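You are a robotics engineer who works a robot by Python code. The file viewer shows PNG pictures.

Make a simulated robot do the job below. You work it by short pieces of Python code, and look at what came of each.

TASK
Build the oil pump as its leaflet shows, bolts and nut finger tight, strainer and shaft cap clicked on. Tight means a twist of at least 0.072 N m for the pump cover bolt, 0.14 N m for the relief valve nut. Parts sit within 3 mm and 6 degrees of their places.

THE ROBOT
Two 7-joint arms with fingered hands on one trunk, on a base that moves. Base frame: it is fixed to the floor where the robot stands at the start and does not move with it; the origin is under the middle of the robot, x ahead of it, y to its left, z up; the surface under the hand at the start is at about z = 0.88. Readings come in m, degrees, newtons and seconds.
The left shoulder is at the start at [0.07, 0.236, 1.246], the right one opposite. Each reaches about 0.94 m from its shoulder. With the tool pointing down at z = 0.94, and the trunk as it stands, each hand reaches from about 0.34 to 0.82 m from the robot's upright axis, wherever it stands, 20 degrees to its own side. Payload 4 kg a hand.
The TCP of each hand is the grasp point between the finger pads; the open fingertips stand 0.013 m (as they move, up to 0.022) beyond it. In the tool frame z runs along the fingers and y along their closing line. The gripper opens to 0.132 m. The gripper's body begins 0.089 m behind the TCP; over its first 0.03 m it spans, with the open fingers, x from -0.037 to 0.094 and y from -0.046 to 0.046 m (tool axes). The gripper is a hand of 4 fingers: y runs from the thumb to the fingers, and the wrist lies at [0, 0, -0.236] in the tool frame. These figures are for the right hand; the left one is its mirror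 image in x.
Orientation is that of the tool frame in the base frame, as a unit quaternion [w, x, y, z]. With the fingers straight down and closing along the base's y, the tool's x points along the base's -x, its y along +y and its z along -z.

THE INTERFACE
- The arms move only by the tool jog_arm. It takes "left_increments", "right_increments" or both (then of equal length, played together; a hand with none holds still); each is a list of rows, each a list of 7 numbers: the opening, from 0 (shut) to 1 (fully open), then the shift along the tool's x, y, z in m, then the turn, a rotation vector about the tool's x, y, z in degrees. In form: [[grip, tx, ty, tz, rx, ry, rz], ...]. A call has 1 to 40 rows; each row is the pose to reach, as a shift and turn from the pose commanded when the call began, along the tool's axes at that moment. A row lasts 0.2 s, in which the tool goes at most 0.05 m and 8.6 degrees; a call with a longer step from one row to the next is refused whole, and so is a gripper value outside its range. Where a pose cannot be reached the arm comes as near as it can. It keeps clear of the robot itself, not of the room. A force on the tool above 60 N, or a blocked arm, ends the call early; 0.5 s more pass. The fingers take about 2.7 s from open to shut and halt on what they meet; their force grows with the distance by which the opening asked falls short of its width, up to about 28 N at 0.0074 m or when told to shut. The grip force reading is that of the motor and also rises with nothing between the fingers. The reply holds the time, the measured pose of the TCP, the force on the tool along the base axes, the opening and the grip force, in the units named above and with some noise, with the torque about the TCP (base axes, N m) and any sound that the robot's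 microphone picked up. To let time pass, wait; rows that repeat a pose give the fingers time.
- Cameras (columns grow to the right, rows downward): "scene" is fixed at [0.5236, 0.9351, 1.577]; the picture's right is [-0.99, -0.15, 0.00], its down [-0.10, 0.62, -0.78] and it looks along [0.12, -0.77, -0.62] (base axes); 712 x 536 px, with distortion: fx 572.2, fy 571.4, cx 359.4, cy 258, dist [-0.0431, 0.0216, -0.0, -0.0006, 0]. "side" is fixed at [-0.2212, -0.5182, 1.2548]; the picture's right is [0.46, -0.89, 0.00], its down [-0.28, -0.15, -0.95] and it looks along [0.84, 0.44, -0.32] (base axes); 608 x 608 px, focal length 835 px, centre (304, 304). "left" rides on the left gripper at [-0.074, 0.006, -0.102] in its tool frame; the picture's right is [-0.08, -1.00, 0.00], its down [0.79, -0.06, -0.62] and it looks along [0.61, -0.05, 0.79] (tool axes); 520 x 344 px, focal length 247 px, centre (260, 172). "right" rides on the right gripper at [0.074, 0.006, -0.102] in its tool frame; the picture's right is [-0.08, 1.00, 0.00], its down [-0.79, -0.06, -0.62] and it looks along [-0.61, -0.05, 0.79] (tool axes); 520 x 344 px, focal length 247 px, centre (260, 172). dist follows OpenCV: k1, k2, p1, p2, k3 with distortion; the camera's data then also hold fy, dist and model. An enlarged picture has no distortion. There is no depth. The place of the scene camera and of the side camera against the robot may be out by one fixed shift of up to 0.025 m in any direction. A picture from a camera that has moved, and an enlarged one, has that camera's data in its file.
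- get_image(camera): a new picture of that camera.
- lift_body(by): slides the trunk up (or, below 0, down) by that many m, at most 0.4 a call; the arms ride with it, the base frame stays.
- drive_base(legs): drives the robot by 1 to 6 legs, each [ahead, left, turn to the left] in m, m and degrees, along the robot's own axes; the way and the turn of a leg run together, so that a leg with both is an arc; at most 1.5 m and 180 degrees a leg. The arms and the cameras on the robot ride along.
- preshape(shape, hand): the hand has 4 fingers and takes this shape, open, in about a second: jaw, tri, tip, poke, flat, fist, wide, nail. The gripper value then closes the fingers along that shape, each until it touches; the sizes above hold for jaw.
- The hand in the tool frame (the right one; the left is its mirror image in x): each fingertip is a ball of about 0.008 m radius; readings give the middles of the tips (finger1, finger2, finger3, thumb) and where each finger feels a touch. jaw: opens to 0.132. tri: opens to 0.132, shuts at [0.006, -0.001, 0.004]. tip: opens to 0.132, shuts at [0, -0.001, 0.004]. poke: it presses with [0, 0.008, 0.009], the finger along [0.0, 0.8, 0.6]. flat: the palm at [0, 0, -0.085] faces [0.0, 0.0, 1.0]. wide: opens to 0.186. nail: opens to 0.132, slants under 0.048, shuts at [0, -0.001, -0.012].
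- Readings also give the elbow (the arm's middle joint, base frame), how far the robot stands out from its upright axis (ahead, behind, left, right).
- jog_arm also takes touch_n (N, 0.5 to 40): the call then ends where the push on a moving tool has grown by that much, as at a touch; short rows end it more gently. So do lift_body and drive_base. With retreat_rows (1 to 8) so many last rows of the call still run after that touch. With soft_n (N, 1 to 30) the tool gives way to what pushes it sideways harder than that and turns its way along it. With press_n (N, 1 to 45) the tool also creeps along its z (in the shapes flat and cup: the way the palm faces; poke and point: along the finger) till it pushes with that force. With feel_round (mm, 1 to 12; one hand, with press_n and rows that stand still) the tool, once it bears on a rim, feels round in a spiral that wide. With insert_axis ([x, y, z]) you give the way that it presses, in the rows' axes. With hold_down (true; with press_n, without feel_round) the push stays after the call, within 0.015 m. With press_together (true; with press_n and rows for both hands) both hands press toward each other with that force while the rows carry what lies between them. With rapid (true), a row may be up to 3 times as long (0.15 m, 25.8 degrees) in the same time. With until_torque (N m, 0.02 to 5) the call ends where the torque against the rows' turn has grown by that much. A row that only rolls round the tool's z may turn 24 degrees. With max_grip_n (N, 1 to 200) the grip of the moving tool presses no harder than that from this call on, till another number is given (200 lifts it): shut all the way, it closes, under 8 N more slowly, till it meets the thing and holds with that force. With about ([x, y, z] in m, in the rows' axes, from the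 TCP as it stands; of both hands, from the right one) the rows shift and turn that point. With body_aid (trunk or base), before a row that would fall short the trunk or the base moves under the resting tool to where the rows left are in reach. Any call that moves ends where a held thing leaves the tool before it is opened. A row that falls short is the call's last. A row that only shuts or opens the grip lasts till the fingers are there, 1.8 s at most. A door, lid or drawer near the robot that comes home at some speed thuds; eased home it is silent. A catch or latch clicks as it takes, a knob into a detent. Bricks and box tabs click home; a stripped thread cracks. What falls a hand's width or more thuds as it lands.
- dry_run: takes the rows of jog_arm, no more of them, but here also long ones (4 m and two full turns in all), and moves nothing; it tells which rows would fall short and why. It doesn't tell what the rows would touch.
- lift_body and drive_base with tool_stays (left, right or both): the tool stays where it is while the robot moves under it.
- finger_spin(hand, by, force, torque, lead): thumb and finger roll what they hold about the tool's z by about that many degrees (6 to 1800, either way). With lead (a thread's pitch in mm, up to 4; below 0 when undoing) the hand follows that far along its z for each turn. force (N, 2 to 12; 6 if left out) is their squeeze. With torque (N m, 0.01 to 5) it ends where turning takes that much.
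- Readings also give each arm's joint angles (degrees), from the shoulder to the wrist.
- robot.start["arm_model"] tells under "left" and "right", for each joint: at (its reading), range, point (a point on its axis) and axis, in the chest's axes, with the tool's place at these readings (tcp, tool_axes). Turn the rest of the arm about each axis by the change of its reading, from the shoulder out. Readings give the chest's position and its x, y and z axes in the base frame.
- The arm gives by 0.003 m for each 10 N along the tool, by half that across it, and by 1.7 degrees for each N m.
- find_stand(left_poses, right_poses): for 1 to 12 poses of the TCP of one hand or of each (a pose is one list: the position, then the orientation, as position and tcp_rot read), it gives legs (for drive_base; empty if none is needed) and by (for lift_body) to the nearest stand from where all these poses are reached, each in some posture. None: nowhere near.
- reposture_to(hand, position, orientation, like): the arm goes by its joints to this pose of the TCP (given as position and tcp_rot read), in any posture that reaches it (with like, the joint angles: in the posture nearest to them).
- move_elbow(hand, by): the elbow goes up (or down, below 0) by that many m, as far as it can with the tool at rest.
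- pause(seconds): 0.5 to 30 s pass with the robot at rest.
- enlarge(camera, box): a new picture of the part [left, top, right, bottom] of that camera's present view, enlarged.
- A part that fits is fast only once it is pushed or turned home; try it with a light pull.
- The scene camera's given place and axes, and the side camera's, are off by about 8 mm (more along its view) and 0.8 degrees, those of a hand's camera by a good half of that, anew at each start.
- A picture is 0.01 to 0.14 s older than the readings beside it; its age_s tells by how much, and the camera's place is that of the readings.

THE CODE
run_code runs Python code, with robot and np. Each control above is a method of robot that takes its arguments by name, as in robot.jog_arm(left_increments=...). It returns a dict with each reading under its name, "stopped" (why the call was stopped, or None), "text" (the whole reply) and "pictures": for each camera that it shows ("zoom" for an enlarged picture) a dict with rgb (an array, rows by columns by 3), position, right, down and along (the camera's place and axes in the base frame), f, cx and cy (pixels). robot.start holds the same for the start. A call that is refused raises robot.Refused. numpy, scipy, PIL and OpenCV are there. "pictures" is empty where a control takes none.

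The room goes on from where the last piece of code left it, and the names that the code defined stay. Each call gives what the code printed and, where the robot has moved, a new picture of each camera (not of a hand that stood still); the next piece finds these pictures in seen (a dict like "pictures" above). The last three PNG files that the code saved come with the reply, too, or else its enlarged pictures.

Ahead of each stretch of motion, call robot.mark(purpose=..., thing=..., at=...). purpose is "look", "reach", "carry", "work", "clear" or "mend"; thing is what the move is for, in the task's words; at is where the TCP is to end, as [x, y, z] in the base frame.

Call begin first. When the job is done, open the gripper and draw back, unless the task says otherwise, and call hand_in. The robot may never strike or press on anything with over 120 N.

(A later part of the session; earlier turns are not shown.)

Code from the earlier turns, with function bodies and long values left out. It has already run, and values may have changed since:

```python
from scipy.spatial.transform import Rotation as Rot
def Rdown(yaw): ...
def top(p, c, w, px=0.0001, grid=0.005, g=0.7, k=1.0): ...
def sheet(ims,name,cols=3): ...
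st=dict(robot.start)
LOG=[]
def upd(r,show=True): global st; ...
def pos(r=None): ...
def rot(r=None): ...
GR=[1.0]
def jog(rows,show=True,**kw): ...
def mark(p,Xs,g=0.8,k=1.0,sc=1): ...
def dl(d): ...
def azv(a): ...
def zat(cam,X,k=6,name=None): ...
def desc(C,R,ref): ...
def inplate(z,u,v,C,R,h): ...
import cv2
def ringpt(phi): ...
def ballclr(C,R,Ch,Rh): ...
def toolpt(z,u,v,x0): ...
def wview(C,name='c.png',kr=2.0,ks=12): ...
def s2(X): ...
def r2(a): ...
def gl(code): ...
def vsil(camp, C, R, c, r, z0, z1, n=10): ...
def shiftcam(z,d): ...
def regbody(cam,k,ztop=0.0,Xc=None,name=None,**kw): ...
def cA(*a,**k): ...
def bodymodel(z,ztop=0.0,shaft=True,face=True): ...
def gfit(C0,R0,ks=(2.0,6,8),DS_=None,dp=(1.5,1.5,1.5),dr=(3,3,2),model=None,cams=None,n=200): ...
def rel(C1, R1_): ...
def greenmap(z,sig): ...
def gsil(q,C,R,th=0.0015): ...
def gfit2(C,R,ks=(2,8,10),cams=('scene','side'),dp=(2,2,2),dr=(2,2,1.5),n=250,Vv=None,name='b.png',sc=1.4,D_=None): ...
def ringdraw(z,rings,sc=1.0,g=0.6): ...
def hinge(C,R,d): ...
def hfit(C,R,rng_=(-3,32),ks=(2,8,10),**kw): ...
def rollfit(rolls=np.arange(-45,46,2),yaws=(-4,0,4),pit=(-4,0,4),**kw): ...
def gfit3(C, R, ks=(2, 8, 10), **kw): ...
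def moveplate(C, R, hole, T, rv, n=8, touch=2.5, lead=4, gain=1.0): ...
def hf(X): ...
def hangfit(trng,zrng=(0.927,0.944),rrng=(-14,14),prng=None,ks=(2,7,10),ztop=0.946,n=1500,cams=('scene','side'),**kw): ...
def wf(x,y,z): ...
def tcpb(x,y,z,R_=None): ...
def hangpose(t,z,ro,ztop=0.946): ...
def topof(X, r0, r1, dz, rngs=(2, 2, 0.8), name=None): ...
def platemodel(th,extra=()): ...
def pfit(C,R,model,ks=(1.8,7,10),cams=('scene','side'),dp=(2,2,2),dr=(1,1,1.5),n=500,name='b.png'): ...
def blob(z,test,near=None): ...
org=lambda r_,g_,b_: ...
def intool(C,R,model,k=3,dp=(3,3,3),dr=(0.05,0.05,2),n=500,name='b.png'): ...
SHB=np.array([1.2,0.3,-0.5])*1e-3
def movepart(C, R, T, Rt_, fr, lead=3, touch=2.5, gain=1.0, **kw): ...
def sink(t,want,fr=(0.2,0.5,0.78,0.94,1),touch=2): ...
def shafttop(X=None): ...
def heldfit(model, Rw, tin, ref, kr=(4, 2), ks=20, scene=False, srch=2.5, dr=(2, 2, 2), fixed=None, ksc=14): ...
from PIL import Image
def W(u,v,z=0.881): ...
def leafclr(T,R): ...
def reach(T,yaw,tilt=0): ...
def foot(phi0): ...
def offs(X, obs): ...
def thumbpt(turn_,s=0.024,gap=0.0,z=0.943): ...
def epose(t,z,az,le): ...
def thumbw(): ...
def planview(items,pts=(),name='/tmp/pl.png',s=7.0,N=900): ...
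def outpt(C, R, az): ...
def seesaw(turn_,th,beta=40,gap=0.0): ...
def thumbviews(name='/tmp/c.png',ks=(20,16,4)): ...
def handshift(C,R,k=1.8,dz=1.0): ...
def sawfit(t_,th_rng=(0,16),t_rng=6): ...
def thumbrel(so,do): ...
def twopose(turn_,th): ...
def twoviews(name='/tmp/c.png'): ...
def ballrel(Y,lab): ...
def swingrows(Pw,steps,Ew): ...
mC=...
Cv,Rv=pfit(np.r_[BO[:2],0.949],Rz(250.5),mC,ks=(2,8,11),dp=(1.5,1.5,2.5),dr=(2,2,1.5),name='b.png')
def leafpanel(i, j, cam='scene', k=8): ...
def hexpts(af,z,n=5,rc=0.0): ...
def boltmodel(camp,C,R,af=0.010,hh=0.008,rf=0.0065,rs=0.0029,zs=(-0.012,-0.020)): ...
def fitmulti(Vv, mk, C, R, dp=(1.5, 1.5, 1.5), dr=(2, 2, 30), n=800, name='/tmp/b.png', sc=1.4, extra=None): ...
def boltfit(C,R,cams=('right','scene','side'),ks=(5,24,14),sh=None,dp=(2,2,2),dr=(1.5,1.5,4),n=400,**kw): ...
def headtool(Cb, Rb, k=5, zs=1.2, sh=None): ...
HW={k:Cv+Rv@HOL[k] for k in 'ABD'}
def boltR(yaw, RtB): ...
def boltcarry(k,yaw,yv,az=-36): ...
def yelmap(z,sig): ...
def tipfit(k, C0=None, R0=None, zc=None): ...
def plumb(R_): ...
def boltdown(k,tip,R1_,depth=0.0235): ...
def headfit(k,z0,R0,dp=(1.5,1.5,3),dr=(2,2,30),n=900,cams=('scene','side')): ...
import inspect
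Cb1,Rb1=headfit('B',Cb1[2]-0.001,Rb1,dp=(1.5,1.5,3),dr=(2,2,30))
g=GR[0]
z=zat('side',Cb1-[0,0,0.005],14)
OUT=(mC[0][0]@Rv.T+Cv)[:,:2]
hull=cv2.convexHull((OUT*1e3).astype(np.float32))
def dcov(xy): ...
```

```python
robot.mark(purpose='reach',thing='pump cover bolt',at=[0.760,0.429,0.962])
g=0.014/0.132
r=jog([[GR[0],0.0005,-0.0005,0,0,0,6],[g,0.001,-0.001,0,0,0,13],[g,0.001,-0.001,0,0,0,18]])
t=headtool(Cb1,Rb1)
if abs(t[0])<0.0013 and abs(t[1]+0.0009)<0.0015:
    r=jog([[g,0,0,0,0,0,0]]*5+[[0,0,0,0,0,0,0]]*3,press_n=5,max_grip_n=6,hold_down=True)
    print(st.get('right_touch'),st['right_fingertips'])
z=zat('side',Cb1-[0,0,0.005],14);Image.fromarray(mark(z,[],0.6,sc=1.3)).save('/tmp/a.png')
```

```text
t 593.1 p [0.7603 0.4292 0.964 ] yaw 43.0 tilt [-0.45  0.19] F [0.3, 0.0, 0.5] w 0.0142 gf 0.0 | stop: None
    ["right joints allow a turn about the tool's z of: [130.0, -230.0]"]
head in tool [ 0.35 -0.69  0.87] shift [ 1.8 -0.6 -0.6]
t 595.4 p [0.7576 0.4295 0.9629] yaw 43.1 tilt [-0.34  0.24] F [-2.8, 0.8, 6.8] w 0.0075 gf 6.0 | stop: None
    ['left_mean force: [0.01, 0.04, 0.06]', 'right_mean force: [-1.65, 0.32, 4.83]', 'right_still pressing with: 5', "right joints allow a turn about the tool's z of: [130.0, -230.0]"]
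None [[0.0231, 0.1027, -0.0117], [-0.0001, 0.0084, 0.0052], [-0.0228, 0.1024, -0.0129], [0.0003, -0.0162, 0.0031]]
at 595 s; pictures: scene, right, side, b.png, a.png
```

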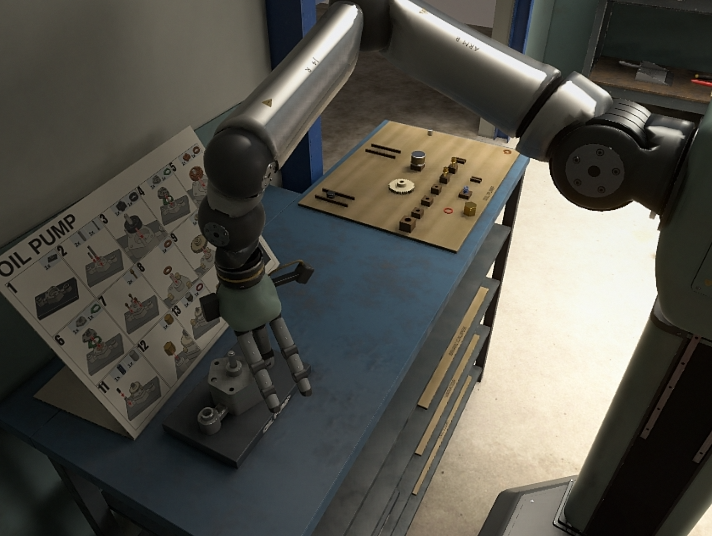

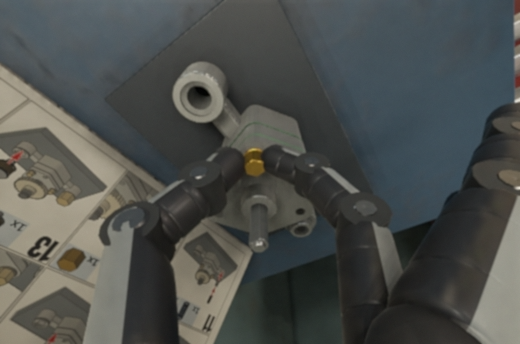

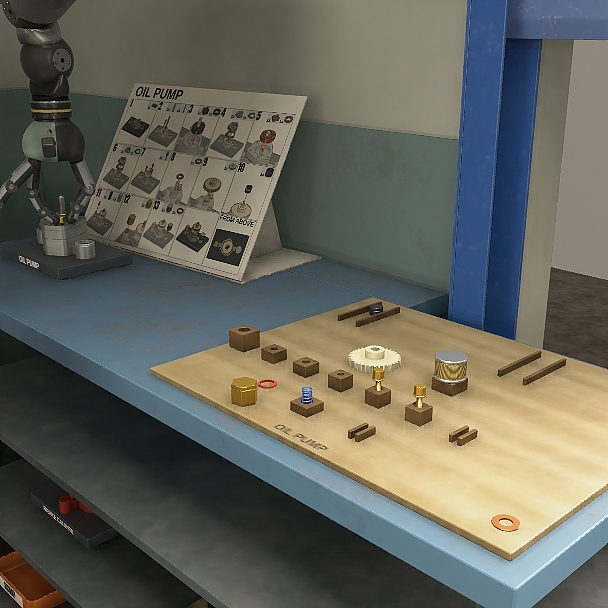

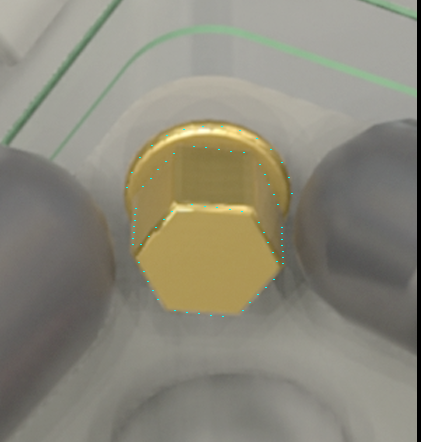

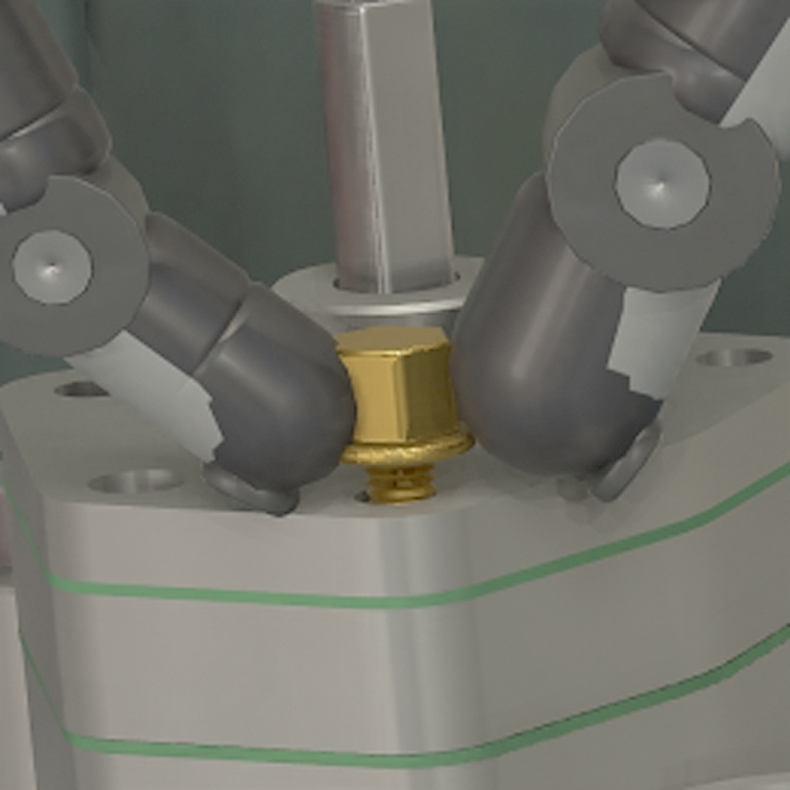

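```python
robot.mark(purpose='work',thing='pump cover bolt',at=[0.759,0.429,0.962])
r=robot.finger_spin(hand='right',by=360,force=6,torque=0.05)
upd(r);print([l for l in r['text'].split('\n') if not l.startswith('left')])
z=zat('side',Cb1-[0,0,0.005],14);Image.fromarray(mark(z,[],0.6,sc=1.3)).save('/tmp/a.png')
```

```text
t 608.2 p [0.7556 0.4475 0.9758] yaw -68.4 tilt [0.73 0.06] F [0.2, 0.7, 0.6] w 0.0002 gf 5.6 | stop: the grip shut on nothing
    ['left_mean force: [-0.17, 0.05, 0.13]', 'right_mean force: [-1.81, 2.4, 0.96]', 'right_touch: [-, [-0.0062, 0.0281, -0.0097], -, -]', 'fingers rolled: 63.0', 'strokes: 2']
['time_s: 608.2', 'right_position: [0.7556, 0.4475, 0.9758]', 'right_tcp_rot: [0.005, 0.562, 0.827, 0.004]', 'right_ft_force: [0.2, 0.7, 0.6]', 'right_mean force: [-1.81, 2.4, 0.96]', 'right_ft_torque: [-0.05, -0.02, -0.02]', 'right_grip_width: 0.0002', 'right_grip_force: 5.6', 'right_shape: tip', 'right_fingertips: [[0.0226, 0.0798, 0.0029], [-0.0009, 0.0032, 0.0045], [-0.0226, 0.0804, 0.0028], [-0.0002, -0.0067, 0.0031]]', 'right_touch: [-, [-0.0062, 0.0281, -0.0097], -, -]', 'right_joint angles: [1.0, 110.9, -13.8, 107.2, -71.4, 15.5, 150.8]', 'right_elbow: [0.6385, 0.1893, 1.3654]', 'trunk travel left (down, up): [-0.728, 0.212]', 'robot x, y, heading: [0.091, 0.3348, 65.4]', 'stands out: [0.545, 0.288, 0.505, 0.645]', 'chest position: [0.0898, 0.3383, 1.247]', 'chest axes: [[0.4179, 0.9085, -0.0024], [-0.9085, 0.4179, 0.0007], [0.0017, 0.0019, 1.0]]', 'fingers rolled: 63.0', 'strokes: 2', 'stopped: the grip shut on nothing']
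at 609 s; pictures: scene, right, side, a.png
```

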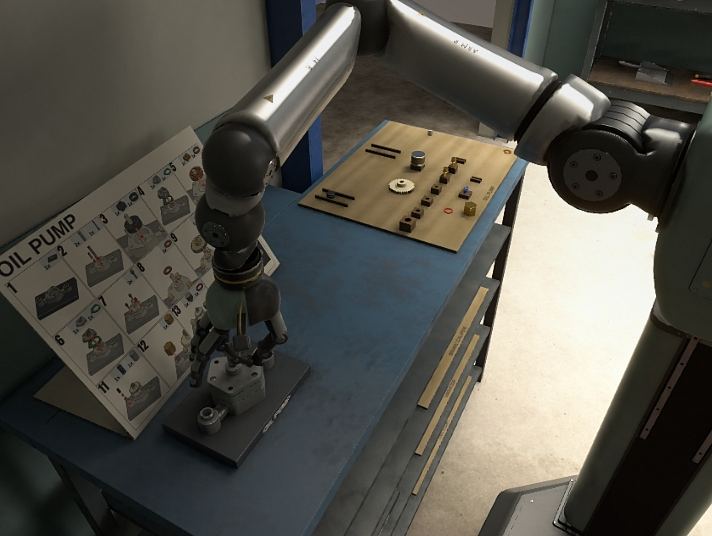

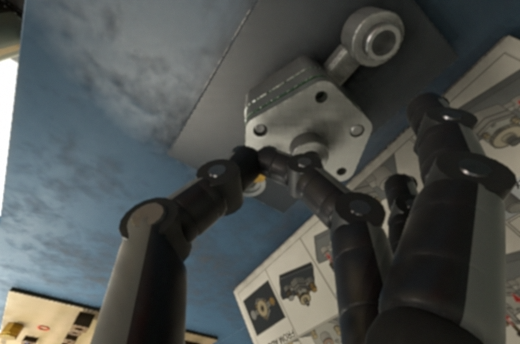

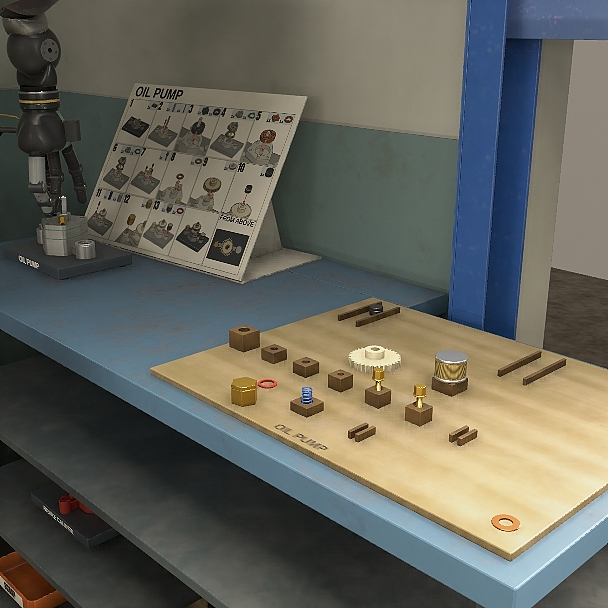

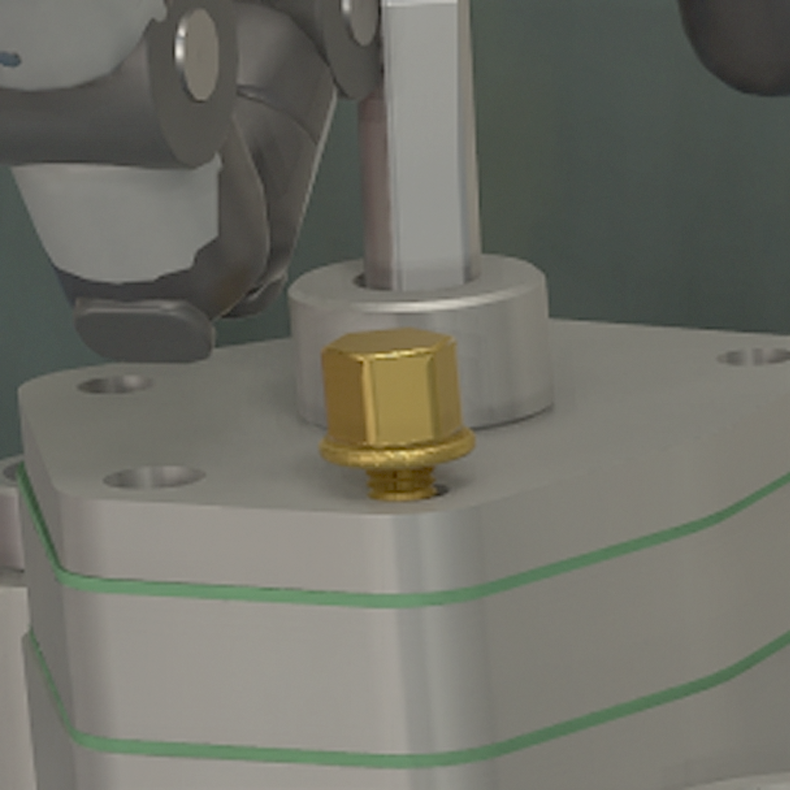

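```python
ims=[]
for c,k,X in (('side',4.5,Cv-[0,0,0.02]),('scene',4,Cv-[0,0,0.02])):
    z=zat(c,X,k);ims.append(mark(z,[],0.6,sc=1.3))
sheet(ims,'/tmp/a.png',2)
print(leafclr(pos(),rot()))
```

```text
0.05216100399544802
at 610 s; pictures: a.png
```

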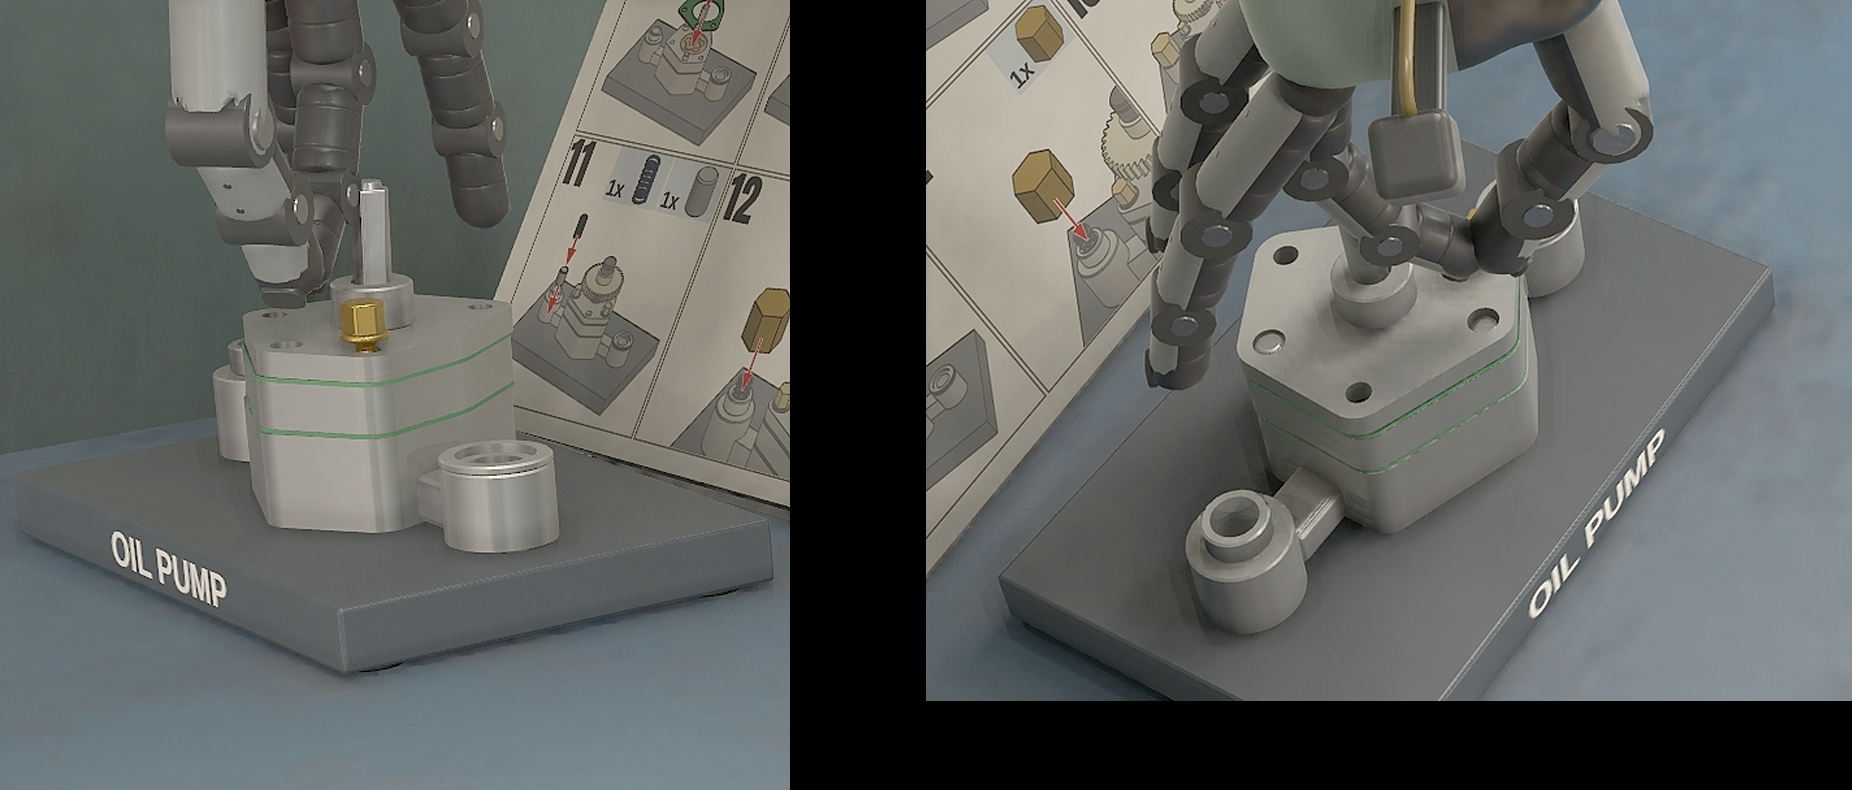

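```python
for e in LOG:
    F=np.array(e.get('right_mean force',e['right_ft_force']))
    if (e.get('right_touch') is not None or np.linalg.norm(F)>2.2) and e['time_s']>330:
        tc=e.get('right_touch');tc=None if tc is None else [None if q is None else [round(v*1e3,1) for v in q] for q in tc]
        print(e['time_s'],np.round(e['right_position'],3),F.round(1),e['right_shape'],e['right_grip_width'],e['right_grip_force'],tc,(e['stopped'] or '')[:60][-30:])
```

```text
331.8 [0.798 0.48  0.936] [-0.2 -0.4  0.3] nail 0.0098 1.9 [None, [-2.9, 6.3, -3.4], None, [-0.8, -10.3, -2.3]] 
338.6 [0.765 0.498 0.934] [0.3 0.2 1.2] nail 0.0195 0.1 [None, [5.2, 31.0, -8.2], None, None] : the force on the tool change
347.9 [0.768 0.493 0.93 ] [-0.9  2.3  0.3] nail 0.0194 0.1 [None, None, None, [4.4, -15.6, -3.7]] 
351.4 [0.767 0.486 0.939] [-1.3  0.5  1.6] nail 0.0195 0.0 [None, [5.5, 19.2, -3.4], None, None] 
358.3 [0.75  0.466 0.926] [-1.6 -0.8  0.2] nail 0.0208 0.0 [None, [5.2, 13.5, -4.7], None, None]  the force on the tool changed
373.5 [ 0.627 -0.417  0.903] [-0.5 -0.7  1.5] tri 0.0836 0.1 [None, None, None, [-1.6, -58.3, 13.0]]  the force on the tool changed
375.0 [ 0.627 -0.417  0.903] [0.2 0.  1.8] tri 0.0658 13.9 [[19.2, 32.7, 4.4], [0.0, 35.2, 5.6], None, [-0.4, -38.7, 5.5]] 
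376.6 [ 0.626 -0.416  0.932] [-0.2  0.6 -0.6] tri 0.0657 14.1 [[20.6, 32.9, 5.9], [-0.3, 34.4, 5.3], None, [-0.8, -37.3, 2.9]] 
380.3 [ 0.578 -0.123  1.02 ] [ 0.1  0.4 -1.1] tri 0.0658 13.9 [[20.1, 33.2, 5.6], [-0.4, 35.2, 5.9], None, [0.4, -37.9, 3.3]] 
382.5 [0.756 0.265 1.02 ] [-0.5  0.1 -0.7] tri 0.0657 13.9 [[19.9, 32.8, 5.1], [0.9, 35.2, 4.9], None, [0.1, -38.1, 3.0]] 
385.2 [0.782 0.447 1.006] [-0.4  0.6 -1.3] tri 0.0652 14.0 [[20.8, 33.0, 5.1], [0.0, 35.1, 4.7], None, [-0.7, -38.6, 3.4]] 
386.3 [0.781 0.451 1.003] [-0.1  0.7 -0.8] tri 0.0652 14.4 [[19.4, 32.0, 5.2], [0.3, 34.8, 4.5], None, [0.2, -37.9, 3.3]] 
389.4 [0.782 0.451 0.966] [-0.9 -0.2 -0.6] tri 0.0652 13.9 [[19.7, 33.4, 4.7], [-0.2, 34.7, 5.0], None, [0.1, -38.4, 3.2]] 
393.0 [0.782 0.451 0.953] [ 0.5 -0.6  8.7] tri 0.0547 1.8 None : the force on the tool change
406.6 [ 0.432 -0.36   0.89 ] [ 0.  -0.2  1.2] nail 0.0327 5.2 [None, [1.2, 19.2, -5.3], None, [-1.1, -20.4, -4.0]] 
408.3 [ 0.432 -0.36   0.904] [-0.5  0.4  0.1] nail 0.0324 4.0 [None, [3.3, 19.2, -2.8], None, [-0.9, -21.0, -5.2]] 
410.9 [ 0.531 -0.235  0.985] [-0.2  0.2 -0.2] nail 0.0323 3.8 [None, [3.3, 19.0, -3.2], None, [-0.7, -21.4, -4.3]] 
413.1 [0.78  0.13  0.985] [ 0.3  0.1 -0.7] nail 0.0323 4.0 [None, [3.7, 19.2, -2.6], None, [-0.8, -21.3, -4.5]] 
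416.6 [0.785 0.448 1.003] [ 0.6 -0.4 -0.5] nail 0.0323 4.3 [None, [4.1, 18.4, -2.3], None, [0.4, -21.3, -4.4]] 
418.4 [0.78  0.444 0.946] [ 0.4  0.6 -0.6] nail 0.0323 4.0 [None, [4.5, 19.4, -3.3], None, [0.0, -20.6, -4.1]] 
419.4 [0.781 0.447 0.944] [0.8 0.5 0.1] nail 0.0323 4.3 [None, [4.3, 18.5, -3.0], None, [-0.5, -21.5, -3.2]] 
432.3 [ 0.484 -0.046  0.89 ] [0.3 0.1 0.2] nail 0.014 4.0 [None, [-0.5, 8.9, -3.8], None, [0.1, -12.2, -3.4]] 
434.1 [ 0.482 -0.045  0.905] [-0.1 -0.3 -0.4] nail 0.014 4.1 [None, [0.0, 8.5, -3.9], None, [0.6, -12.3, -2.7]] 
437.1 [ 0.566 -0.063  0.99 ] [0.2 0.  0.6] nail 0.014 4.3 [None, [-0.2, 8.9, -4.3], None, [0.1, -11.7, -3.5]] 
439.4 [0.71  0.303 0.99 ] [ 0.7 -0.6 -0.1] nail 0.014 4.0 [None, [-1.6, 9.1, -3.9], None, [-0.9, -12.6, -2.3]] 
442.4 [0.786 0.446 0.995] [-0.1 -0.1 -0.5] nail 0.014 3.7 [None, [-1.2, 8.5, -3.8], None, [-1.3, -12.0, -3.2]] 
443.8 [0.783 0.449 0.99 ] [ 0.6 -0.1 -0.3] nail 0.014 4.3 [None, [-1.2, 8.7, -4.6], None, [-1.5, -11.7, -3.2]] 
447.4 [0.784 0.45  0.944] [-0.3 -0.9 -0.6] nail 0.0135 4.5 [None, [0.2, 8.8, -3.3], None, [-0.4, -11.5, -3.1]] 
449.3 [0.784 0.448 0.938] [ 0.4 -0.6  0.9] nail 0.0093 3.8 [None, [-0.4, 2.9, -11.2], None, [0.0, -7.0, -14.2]] 
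455.3 [0.806 0.183 1.009] [-12.8   9.8  15.9] nail 0.0047 0.1 [[29.1, 103.0, -2.9], None, None, None] 
464.8 [ 0.509 -0.359  0.886] [-0.   0.   3.1] nail 0.0087 2.8 [[22.6, 98.7, -3.2], [2.1, 8.4, -4.2], None, [2.4, -11.0, -4.3]] 
467.4 [ 0.542 -0.374  0.887] [-0.6 -1.7  4.6] nail 0.0072 2.5 [[22.4, 96.3, -1.1], [3.8, 6.2, -3.1], [-22.8, 97.4, -2.3], [3.7, -7.8, -3.6]] 
476.7 [ 0.556 -0.344  0.884] [-0.   0.   2.7] nail 0.012 3.1 [None, [0.5, 8.5, -3.6], [-23.0, 100.1, -3.1], [0.5, -12.1, -3.4]] 
478.1 [ 0.556 -0.345  0.897] [-0.6  0.  -0.3] nail 0.0099 2.5 [None, [-0.6, 6.6, -2.9], None, [0.1, -9.2, -4.0]] 
483.2 [ 0.583 -0.096  0.999] [ 0.2 -0.1 -0.1] nail 0.0104 2.3 [None, [-1.6, 7.0, -3.4], None, [-0.3, -8.9, -4.0]] 
485.5 [0.742 0.293 0.999] [-0.5 -0.1  0.2] nail 0.0104 2.0 [None, [-1.8, 6.9, -4.5], None, [-0.8, -9.3, -4.0]] 
488.3 [0.797 0.478 0.994] [-0.8  1.3 -0.3] nail 0.0105 2.1 [None, [-2.4, 7.4, -3.9], None, [-2.2, -9.3, -3.4]] 
489.7 [0.797 0.48  0.982] [ 0.3 -0.7 -0.6] nail 0.0105 2.4 [None, [-2.1, 7.4, -3.7], None, [-1.4, -9.1, -3.6]] 
492.0 [0.796 0.481 0.946] [-0.4  0.6  0.3] nail 0.0105 2.0 [None, [-2.1, 6.8, -4.6], None, [-1.0, -8.9, -3.8]] 
540.2 [ 0.646 -0.082  0.892] [ 0.1 -0.2  0.9] nail 0.0163 6.2 [[24.8, 85.7, 2.2], [0.4, 9.3, -11.7], [-23.4, 87.2, 6.3], [0.0, -12.4, -12.5]] 
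541.5 [ 0.644 -0.081  0.91 ] [ 0.7 -0.5 -0.5] nail 0.0163 6.6 [None, [0.1, 8.6, -11.3], None, [-0.1, -12.4, -12.9]] 
546.3 [ 0.602 -0.079  1.006] [ 0.3  0.6 -1.6] nail 0.0163 5.7 [None, [0.8, 8.6, -11.5], None, [-0.2, -11.7, -13.1]] 
548.8 [0.748 0.314 1.007] [ 0.2 -0.6 -0.4] nail 0.0163 6.0 [None, [-0.3, 9.0, -10.9], None, [0.2, -11.9, -13.0]] 
551.9 [0.782 0.45  0.998] [-0.3  0.4 -0.9] nail 0.0163 6.2 [None, [-0.1, 9.5, -11.5], None, [-0.1, -12.3, -13.9]] 
566.0 [ 0.528 -0.166  0.927] [-0.2  0.3 -0.2] tip 0.006 4.9 [None, [0.3, 4.4, 5.8], None, [-0.1, -5.6, 3.9]] 
567.9 [ 0.527 -0.166  0.959] [-0.1 -0.5  0. ] tip 0.0056 4.7 [None, [0.0, 3.8, 4.8], None, [0.0, -5.5, 4.2]] 
570.1 [ 0.628 -0.056  1.001] [ 0.1  0.1 -0.4] tip 0.0055 5.3 [None, [0.2, 4.0, 4.7], None, [-0.1, -6.1, 4.2]] 
572.1 [0.754 0.361 1.001] [ 0.3 -0.7 -0.4] tip 0.0055 5.0 [None, [-0.2, 4.2, 4.7], None, [0.4, -6.7, 3.7]] 
574.0 [0.761 0.428 0.991] [-0.8  0.1  0.3] tip 0.0054 5.6 [None, [-0.6, 4.9, 4.6], None, [0.5, -5.6, 3.6]] 
575.1 [0.758 0.429 0.988] [-0.6 -0.2  0.4] tip 0.0054 4.7 [None, [-0.5, 3.9, 5.3], None, [-0.3, -5.9, 3.8]] 
583.0 [0.76  0.428 0.977] [-0.2 -0.2  5.6] tip 0.0004 6.4 None aws are shut, and hold nothing
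586.7 [0.761 0.432 0.972] [ 0.3 -0.5  7.3] tip 0.0007 6.1 None 
590.8 [0.758 0.425 0.958] [ 0.2 -2.6  3.5] tip 0.0188 0.0 None 
595.4 [0.758 0.43  0.963] [-1.6  0.3  4.8] tip 0.0075 6.0 None 
608.2 [0.756 0.448 0.976] [-1.8  2.4  1. ] tip 0.0002 5.6 [None, [-6.2, 28.1, -9.7], None, None] the grip shut on nothing
at 610 s; pictures: none, as the robot has not moved
```

```python
robot.mark(purpose='mend',thing='pump cover bolt',at=[0.760,0.429,0.981])
p0=pos();R0=rot();R1=Rdown(38);T=np.array([0.760,0.4285,0.981]);rv=np.degrees(Rot.from_matrix(R0.T@R1).as_rotvec());print(rv)
n=14;rows=[]
for i in range(1,n+1):
    f=i/n;s=np.clip((i-4)/(n-4),0,1);s=s*s*(3-2*s)
    d=np.r_[(T-p0)[:2]*s,(T-p0)[2]*min(1,i/3)]
    rows.append([0.0 if i<4 else 0.016/0.132]+dl(d)+[float(v) for v in rv*f])
r=jog(rows,touch_n=5)
print(st.get('right_touch'))
```

```text
[   0.2863    0.8013 -106.3956]
t 612.9 p [0.7611 0.4245 0.9813] yaw 38.2 tilt [-0.18 -0.18] F [-0.6, -0.4, 0.3] w 0.0147 gf 0.2 | stop: None
    ["right joints allow a turn about the tool's z of: [130.0, -230.0]"]
None
at 613 s; pictures: scene, right, side
```

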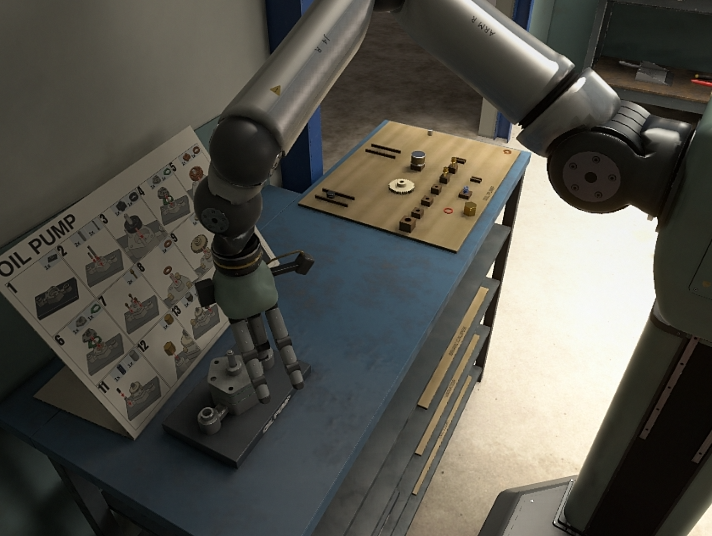

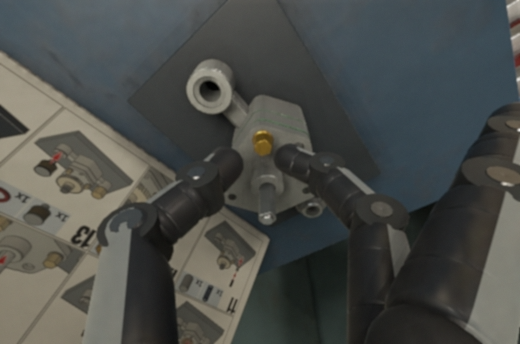

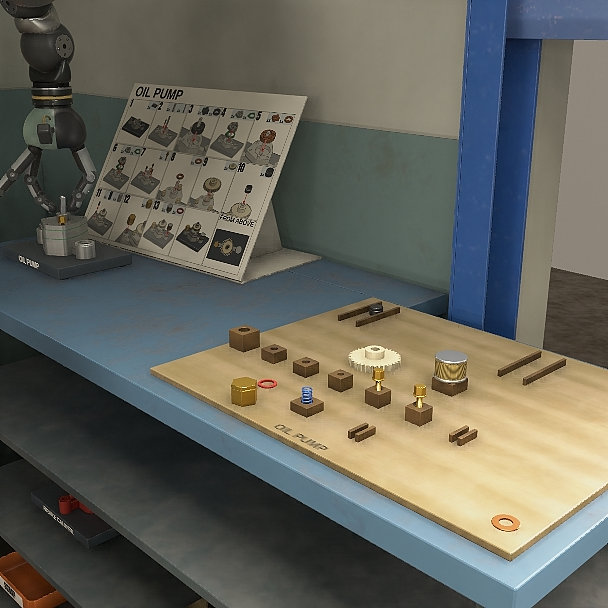

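```python
Cv0,Rv0=Cv.copy(),Rv.copy()
res=pfit(Cv,Rv,mC,dp=(3,3,1),dr=(0.5,0.5,5),n=900,name='a.png');print(len(res))
C1,R1=res[0],res[1];desc(C1,R1,Cv0)
```

```text
2
at [ 1.29 -0.03 -0.  ] lean 0.0 toward 89 turn 250.0
at 613 s; pictures: a.png
```

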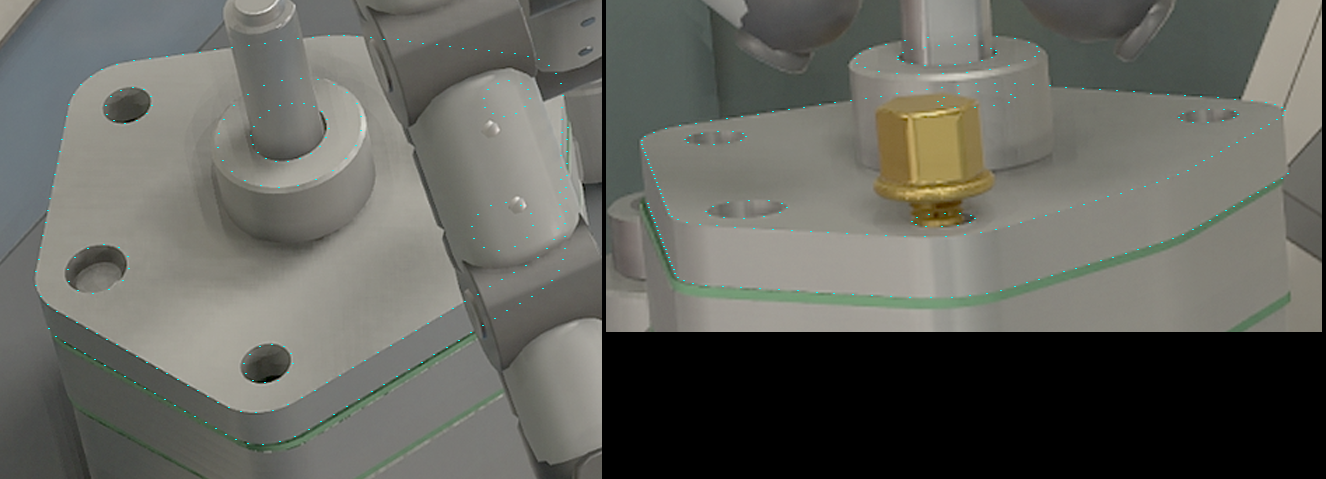

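```python
def newcover(C1,R1):
    global Cv,Rv
    for k in HW: HW[k]=C1+R1@Rv.T@(HW[k]-Cv)
    Cv,Rv=C1,R1
newcover(C1,R1);print(HW)
Cb1,Rb1=headfit('B',0.9623,Rb1,dp=(1.5,1.5,1.5),dr=(2,2,30),cams=('side',))
t=headtool(Cb1,Rb1)
z=zat('side',Cb1-[0,0,0.008],28);z2=zat('right',Cb1-SHB-[0,0,0.004],6)
sheet([mark(z,[],0.6,sc=1.3),mark(z2,[],0.6,sc=1.8)],'/tmp/a.png',2)
```

```text
{'A': array([0.8176, 0.4375, 0.9487]), 'B': array([0.7629, 0.4278, 0.9488]), 'D': array([0.7818, 0.48  , 0.9487])}
at [-0.5   0.3  13.09] lean 3.5 toward -134 turn 55.1
head in tool [-1.48  1.96 19.  ] shift [ 1.5  1.3 -0.5]
at 613 s; pictures: b.png, a.png
```

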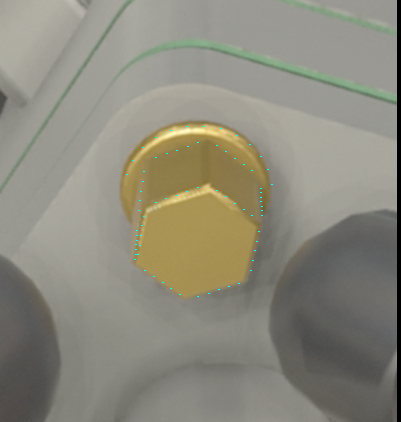

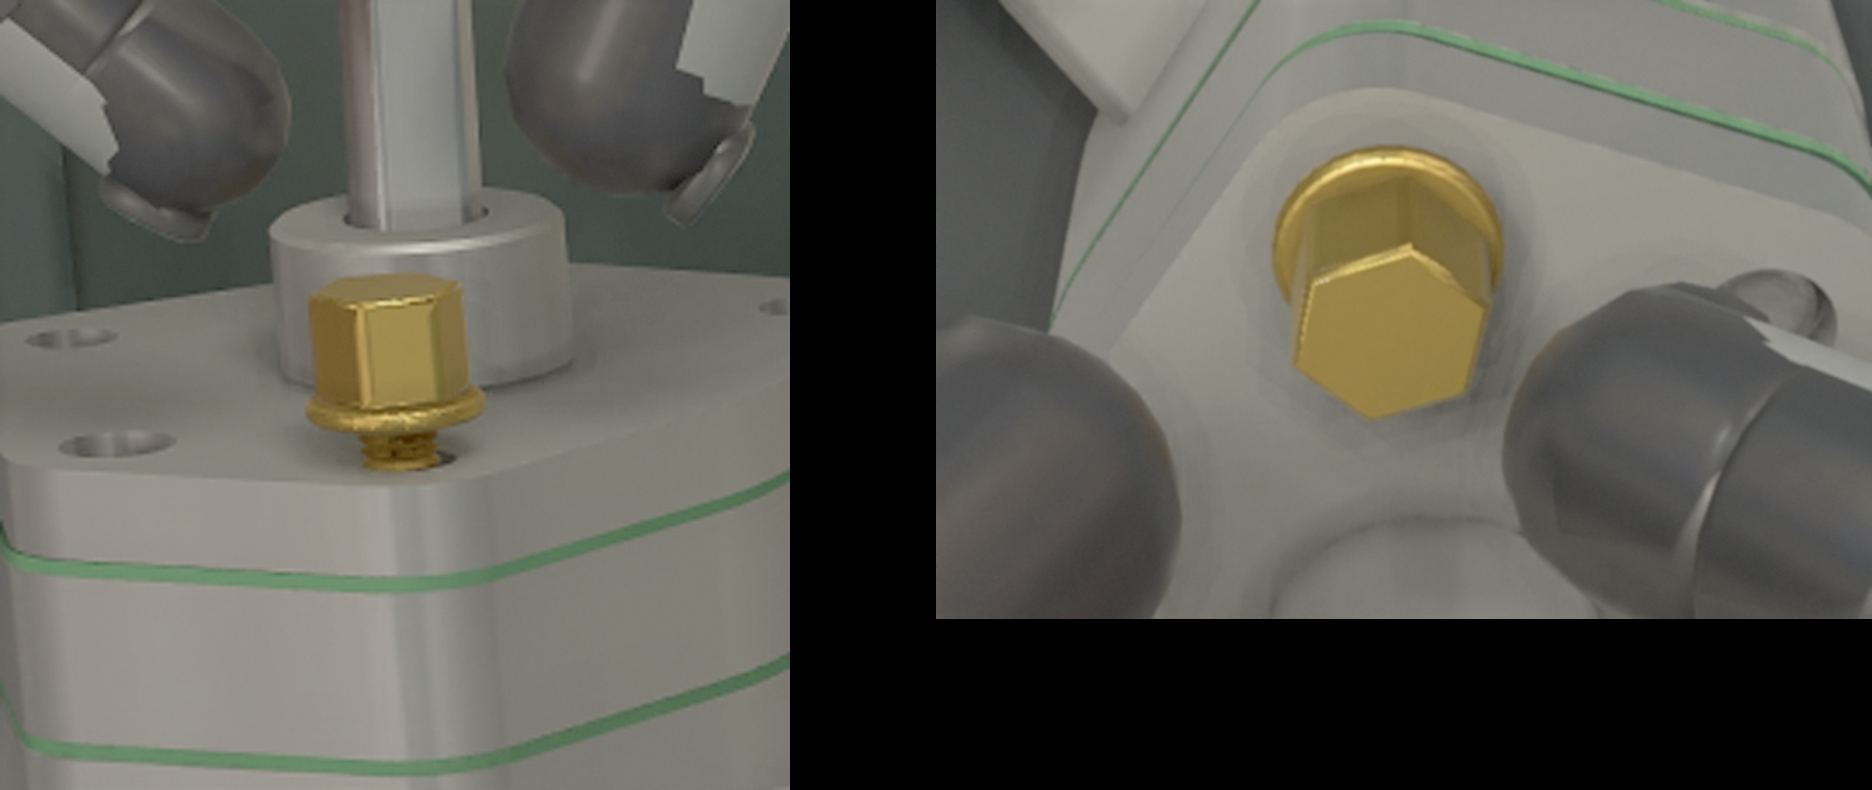

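```python
print([ (y,round(leafclr(np.r_[HW[k][:2],0.955],Rdown(y)),3)) for k,ys in (('B',(-15,40,95)),('D',(45,100,155)),('A',(105,160,215,-75,-20,35))) for y in ys])
robot.mark(purpose='reach',thing='pump cover bolt',at=[0.761,0.428,0.957])
Ch_=pos()+rot()@t
r=robot.preshape(shape='nail',hand='right');upd(r);GR[0]=min(1,st['right_grip_width']/0.132)
R1=Rdown(85);T=Ch_-R1@np.array([0,-0.0014,0.003])
p0=pos();R0=rot();rv=np.degrees(Rot.from_matrix(R0.T@R1).as_rotvec());d=T-p0
rows=[]
n=14
for i in range(1,n+1):
    w=max(0.015,0.132-0.0100*i);s=np.clip((i-6)/6,0,1);s=s*s*(3-2*s);u=np.clip((i-10)/4,0,1);u=u*u*(3-2*u)
    rows.append([w/0.132]+dl(np.r_[d[:2]*s,d[2]*u])+[float(v) for v in rv*np.clip((i-5)/8,0,1)])
r=jog(rows)
t=headtool(Cb1,Rb1)
z=zat('side',Cb1,12);Image.fromarray(mark(z,[],0.6,sc=1.3)).save('/tmp/a.png')
```

```text
[(-15, 0.097), (40, 0.05), (95, 0.047), (45, 0.043), (100, 0.042), (155, 0.08), (105, 0.004), (160, 0.044), (215, -0.01), (-75, -0.016), (-20, 0.044), (35, 0.008)]
t 613.8 p [0.7614 0.4243 0.9813] yaw 37.8 tilt [-0.29 -0.22] F [0.8, -0.3, -0.5] w 0.132 gf 0.0 | stop: None
t 620.7 p [0.7593 0.4292 0.9656] yaw 85.1 tilt [ 0.08 -0.08] F [0.6, -0.4, 0.3] w 0.0172 gf 0.0 | stop: None
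    ["right joints allow a turn about the tool's z of: [180.0, -190.0]"]
head in tool [ 0.74 -1.98  3.15] shift [ 1.3 -0.1 -0.6]
at 621 s; pictures: scene, right, side, b.png, a.png
```

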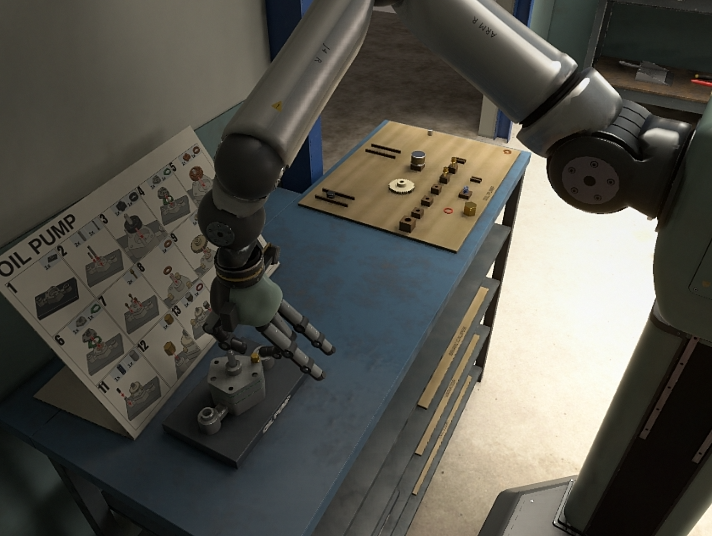

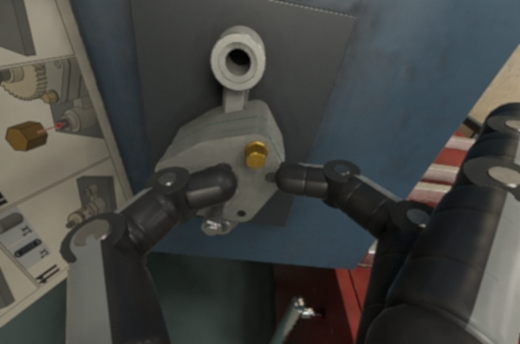

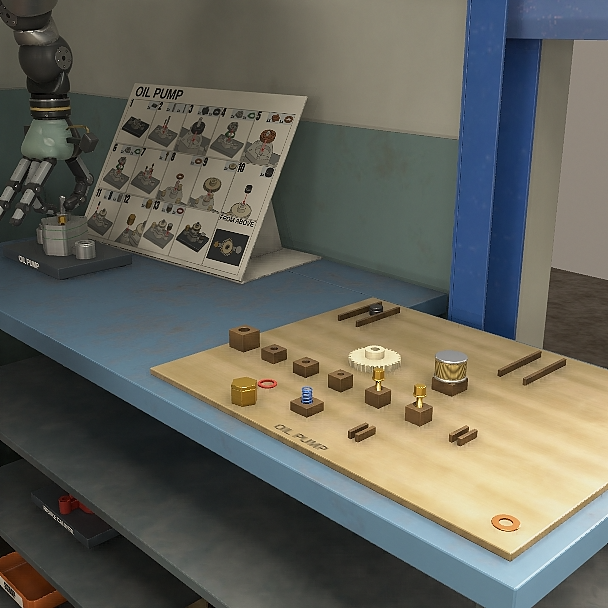

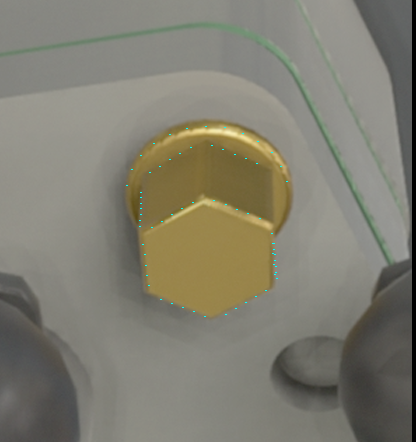

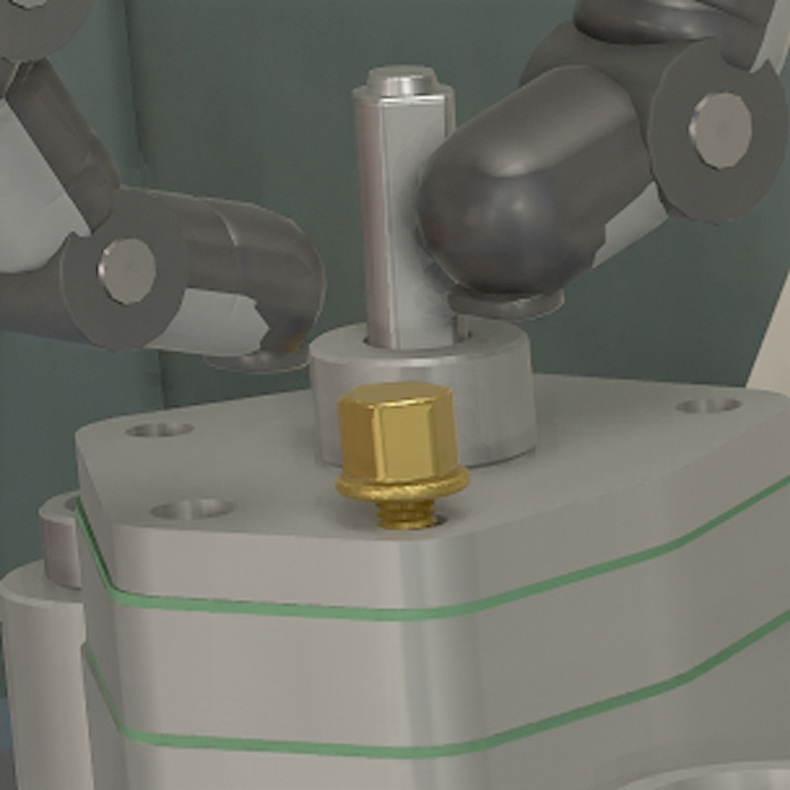

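```python
r=sink(t,(0,-1.4,-5.8))
t=headtool(Cb1,Rb1)
if not r['stopped'] and abs(t[0])<0.002 and abs(t[1]+0.0014)<0.002 and abs(t[2]+0.0058)<0.0015:
    r=jog([[0,0,0,0,0,0,0]]*3,press_n=3,max_grip_n=5)
    print(st.get('right_touch'),st['right_fingertips'])
    z=zat('side',Cb1,20);z2=zat('right',Cb1-SHB,3.5)
    sheet([mark(z,[],0.6,sc=1.3),mark(z2,[],0.6,sc=1.8)],'/tmp/a.png',2)
```

```text
t 622.1 p [0.7594 0.4294 0.956 ] yaw 85.2 tilt [0. 0.] F [-0.5, 0.9, 0.1] w 0.0156 gf 0.1 | stop: None
    ["right joints allow a turn about the tool's z of: [180.0, -190.0]"]
head in tool [ 0.18 -1.85 -6.32] shift [ 1.3 -0.8 -0.5]
t 624.1 p [0.7593 0.429  0.956 ] yaw 85.2 tilt [ 0.16 -0.01] F [-1.6, -1.3, 4.0] w 0.0028 gf 4.8 | stop: None
    ['left_mean force: [-0.06, 0.08, 0.13]', 'right_mean force: [-1.25, -0.7, 3.47]', 'right_touch: [-, [0.0005, 0.0043, -0.0038], -, [0.0002, -0.0061, -0.0047]]', "right joints allow a turn about the tool's z of: [180.0, -190.0]"]
[None, [0.0005, 0.0043, -0.0038], None, [0.0002, -0.0061, -0.0047]] [[0.0233, 0.0913, -0.0033], [0.0004, 0.0081, -0.0108], [-0.0232, 0.0832, 0.0008], [-0.0006, -0.012, -0.013]]
at 624 s; pictures: scene, right, side, b.png, a.png
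```

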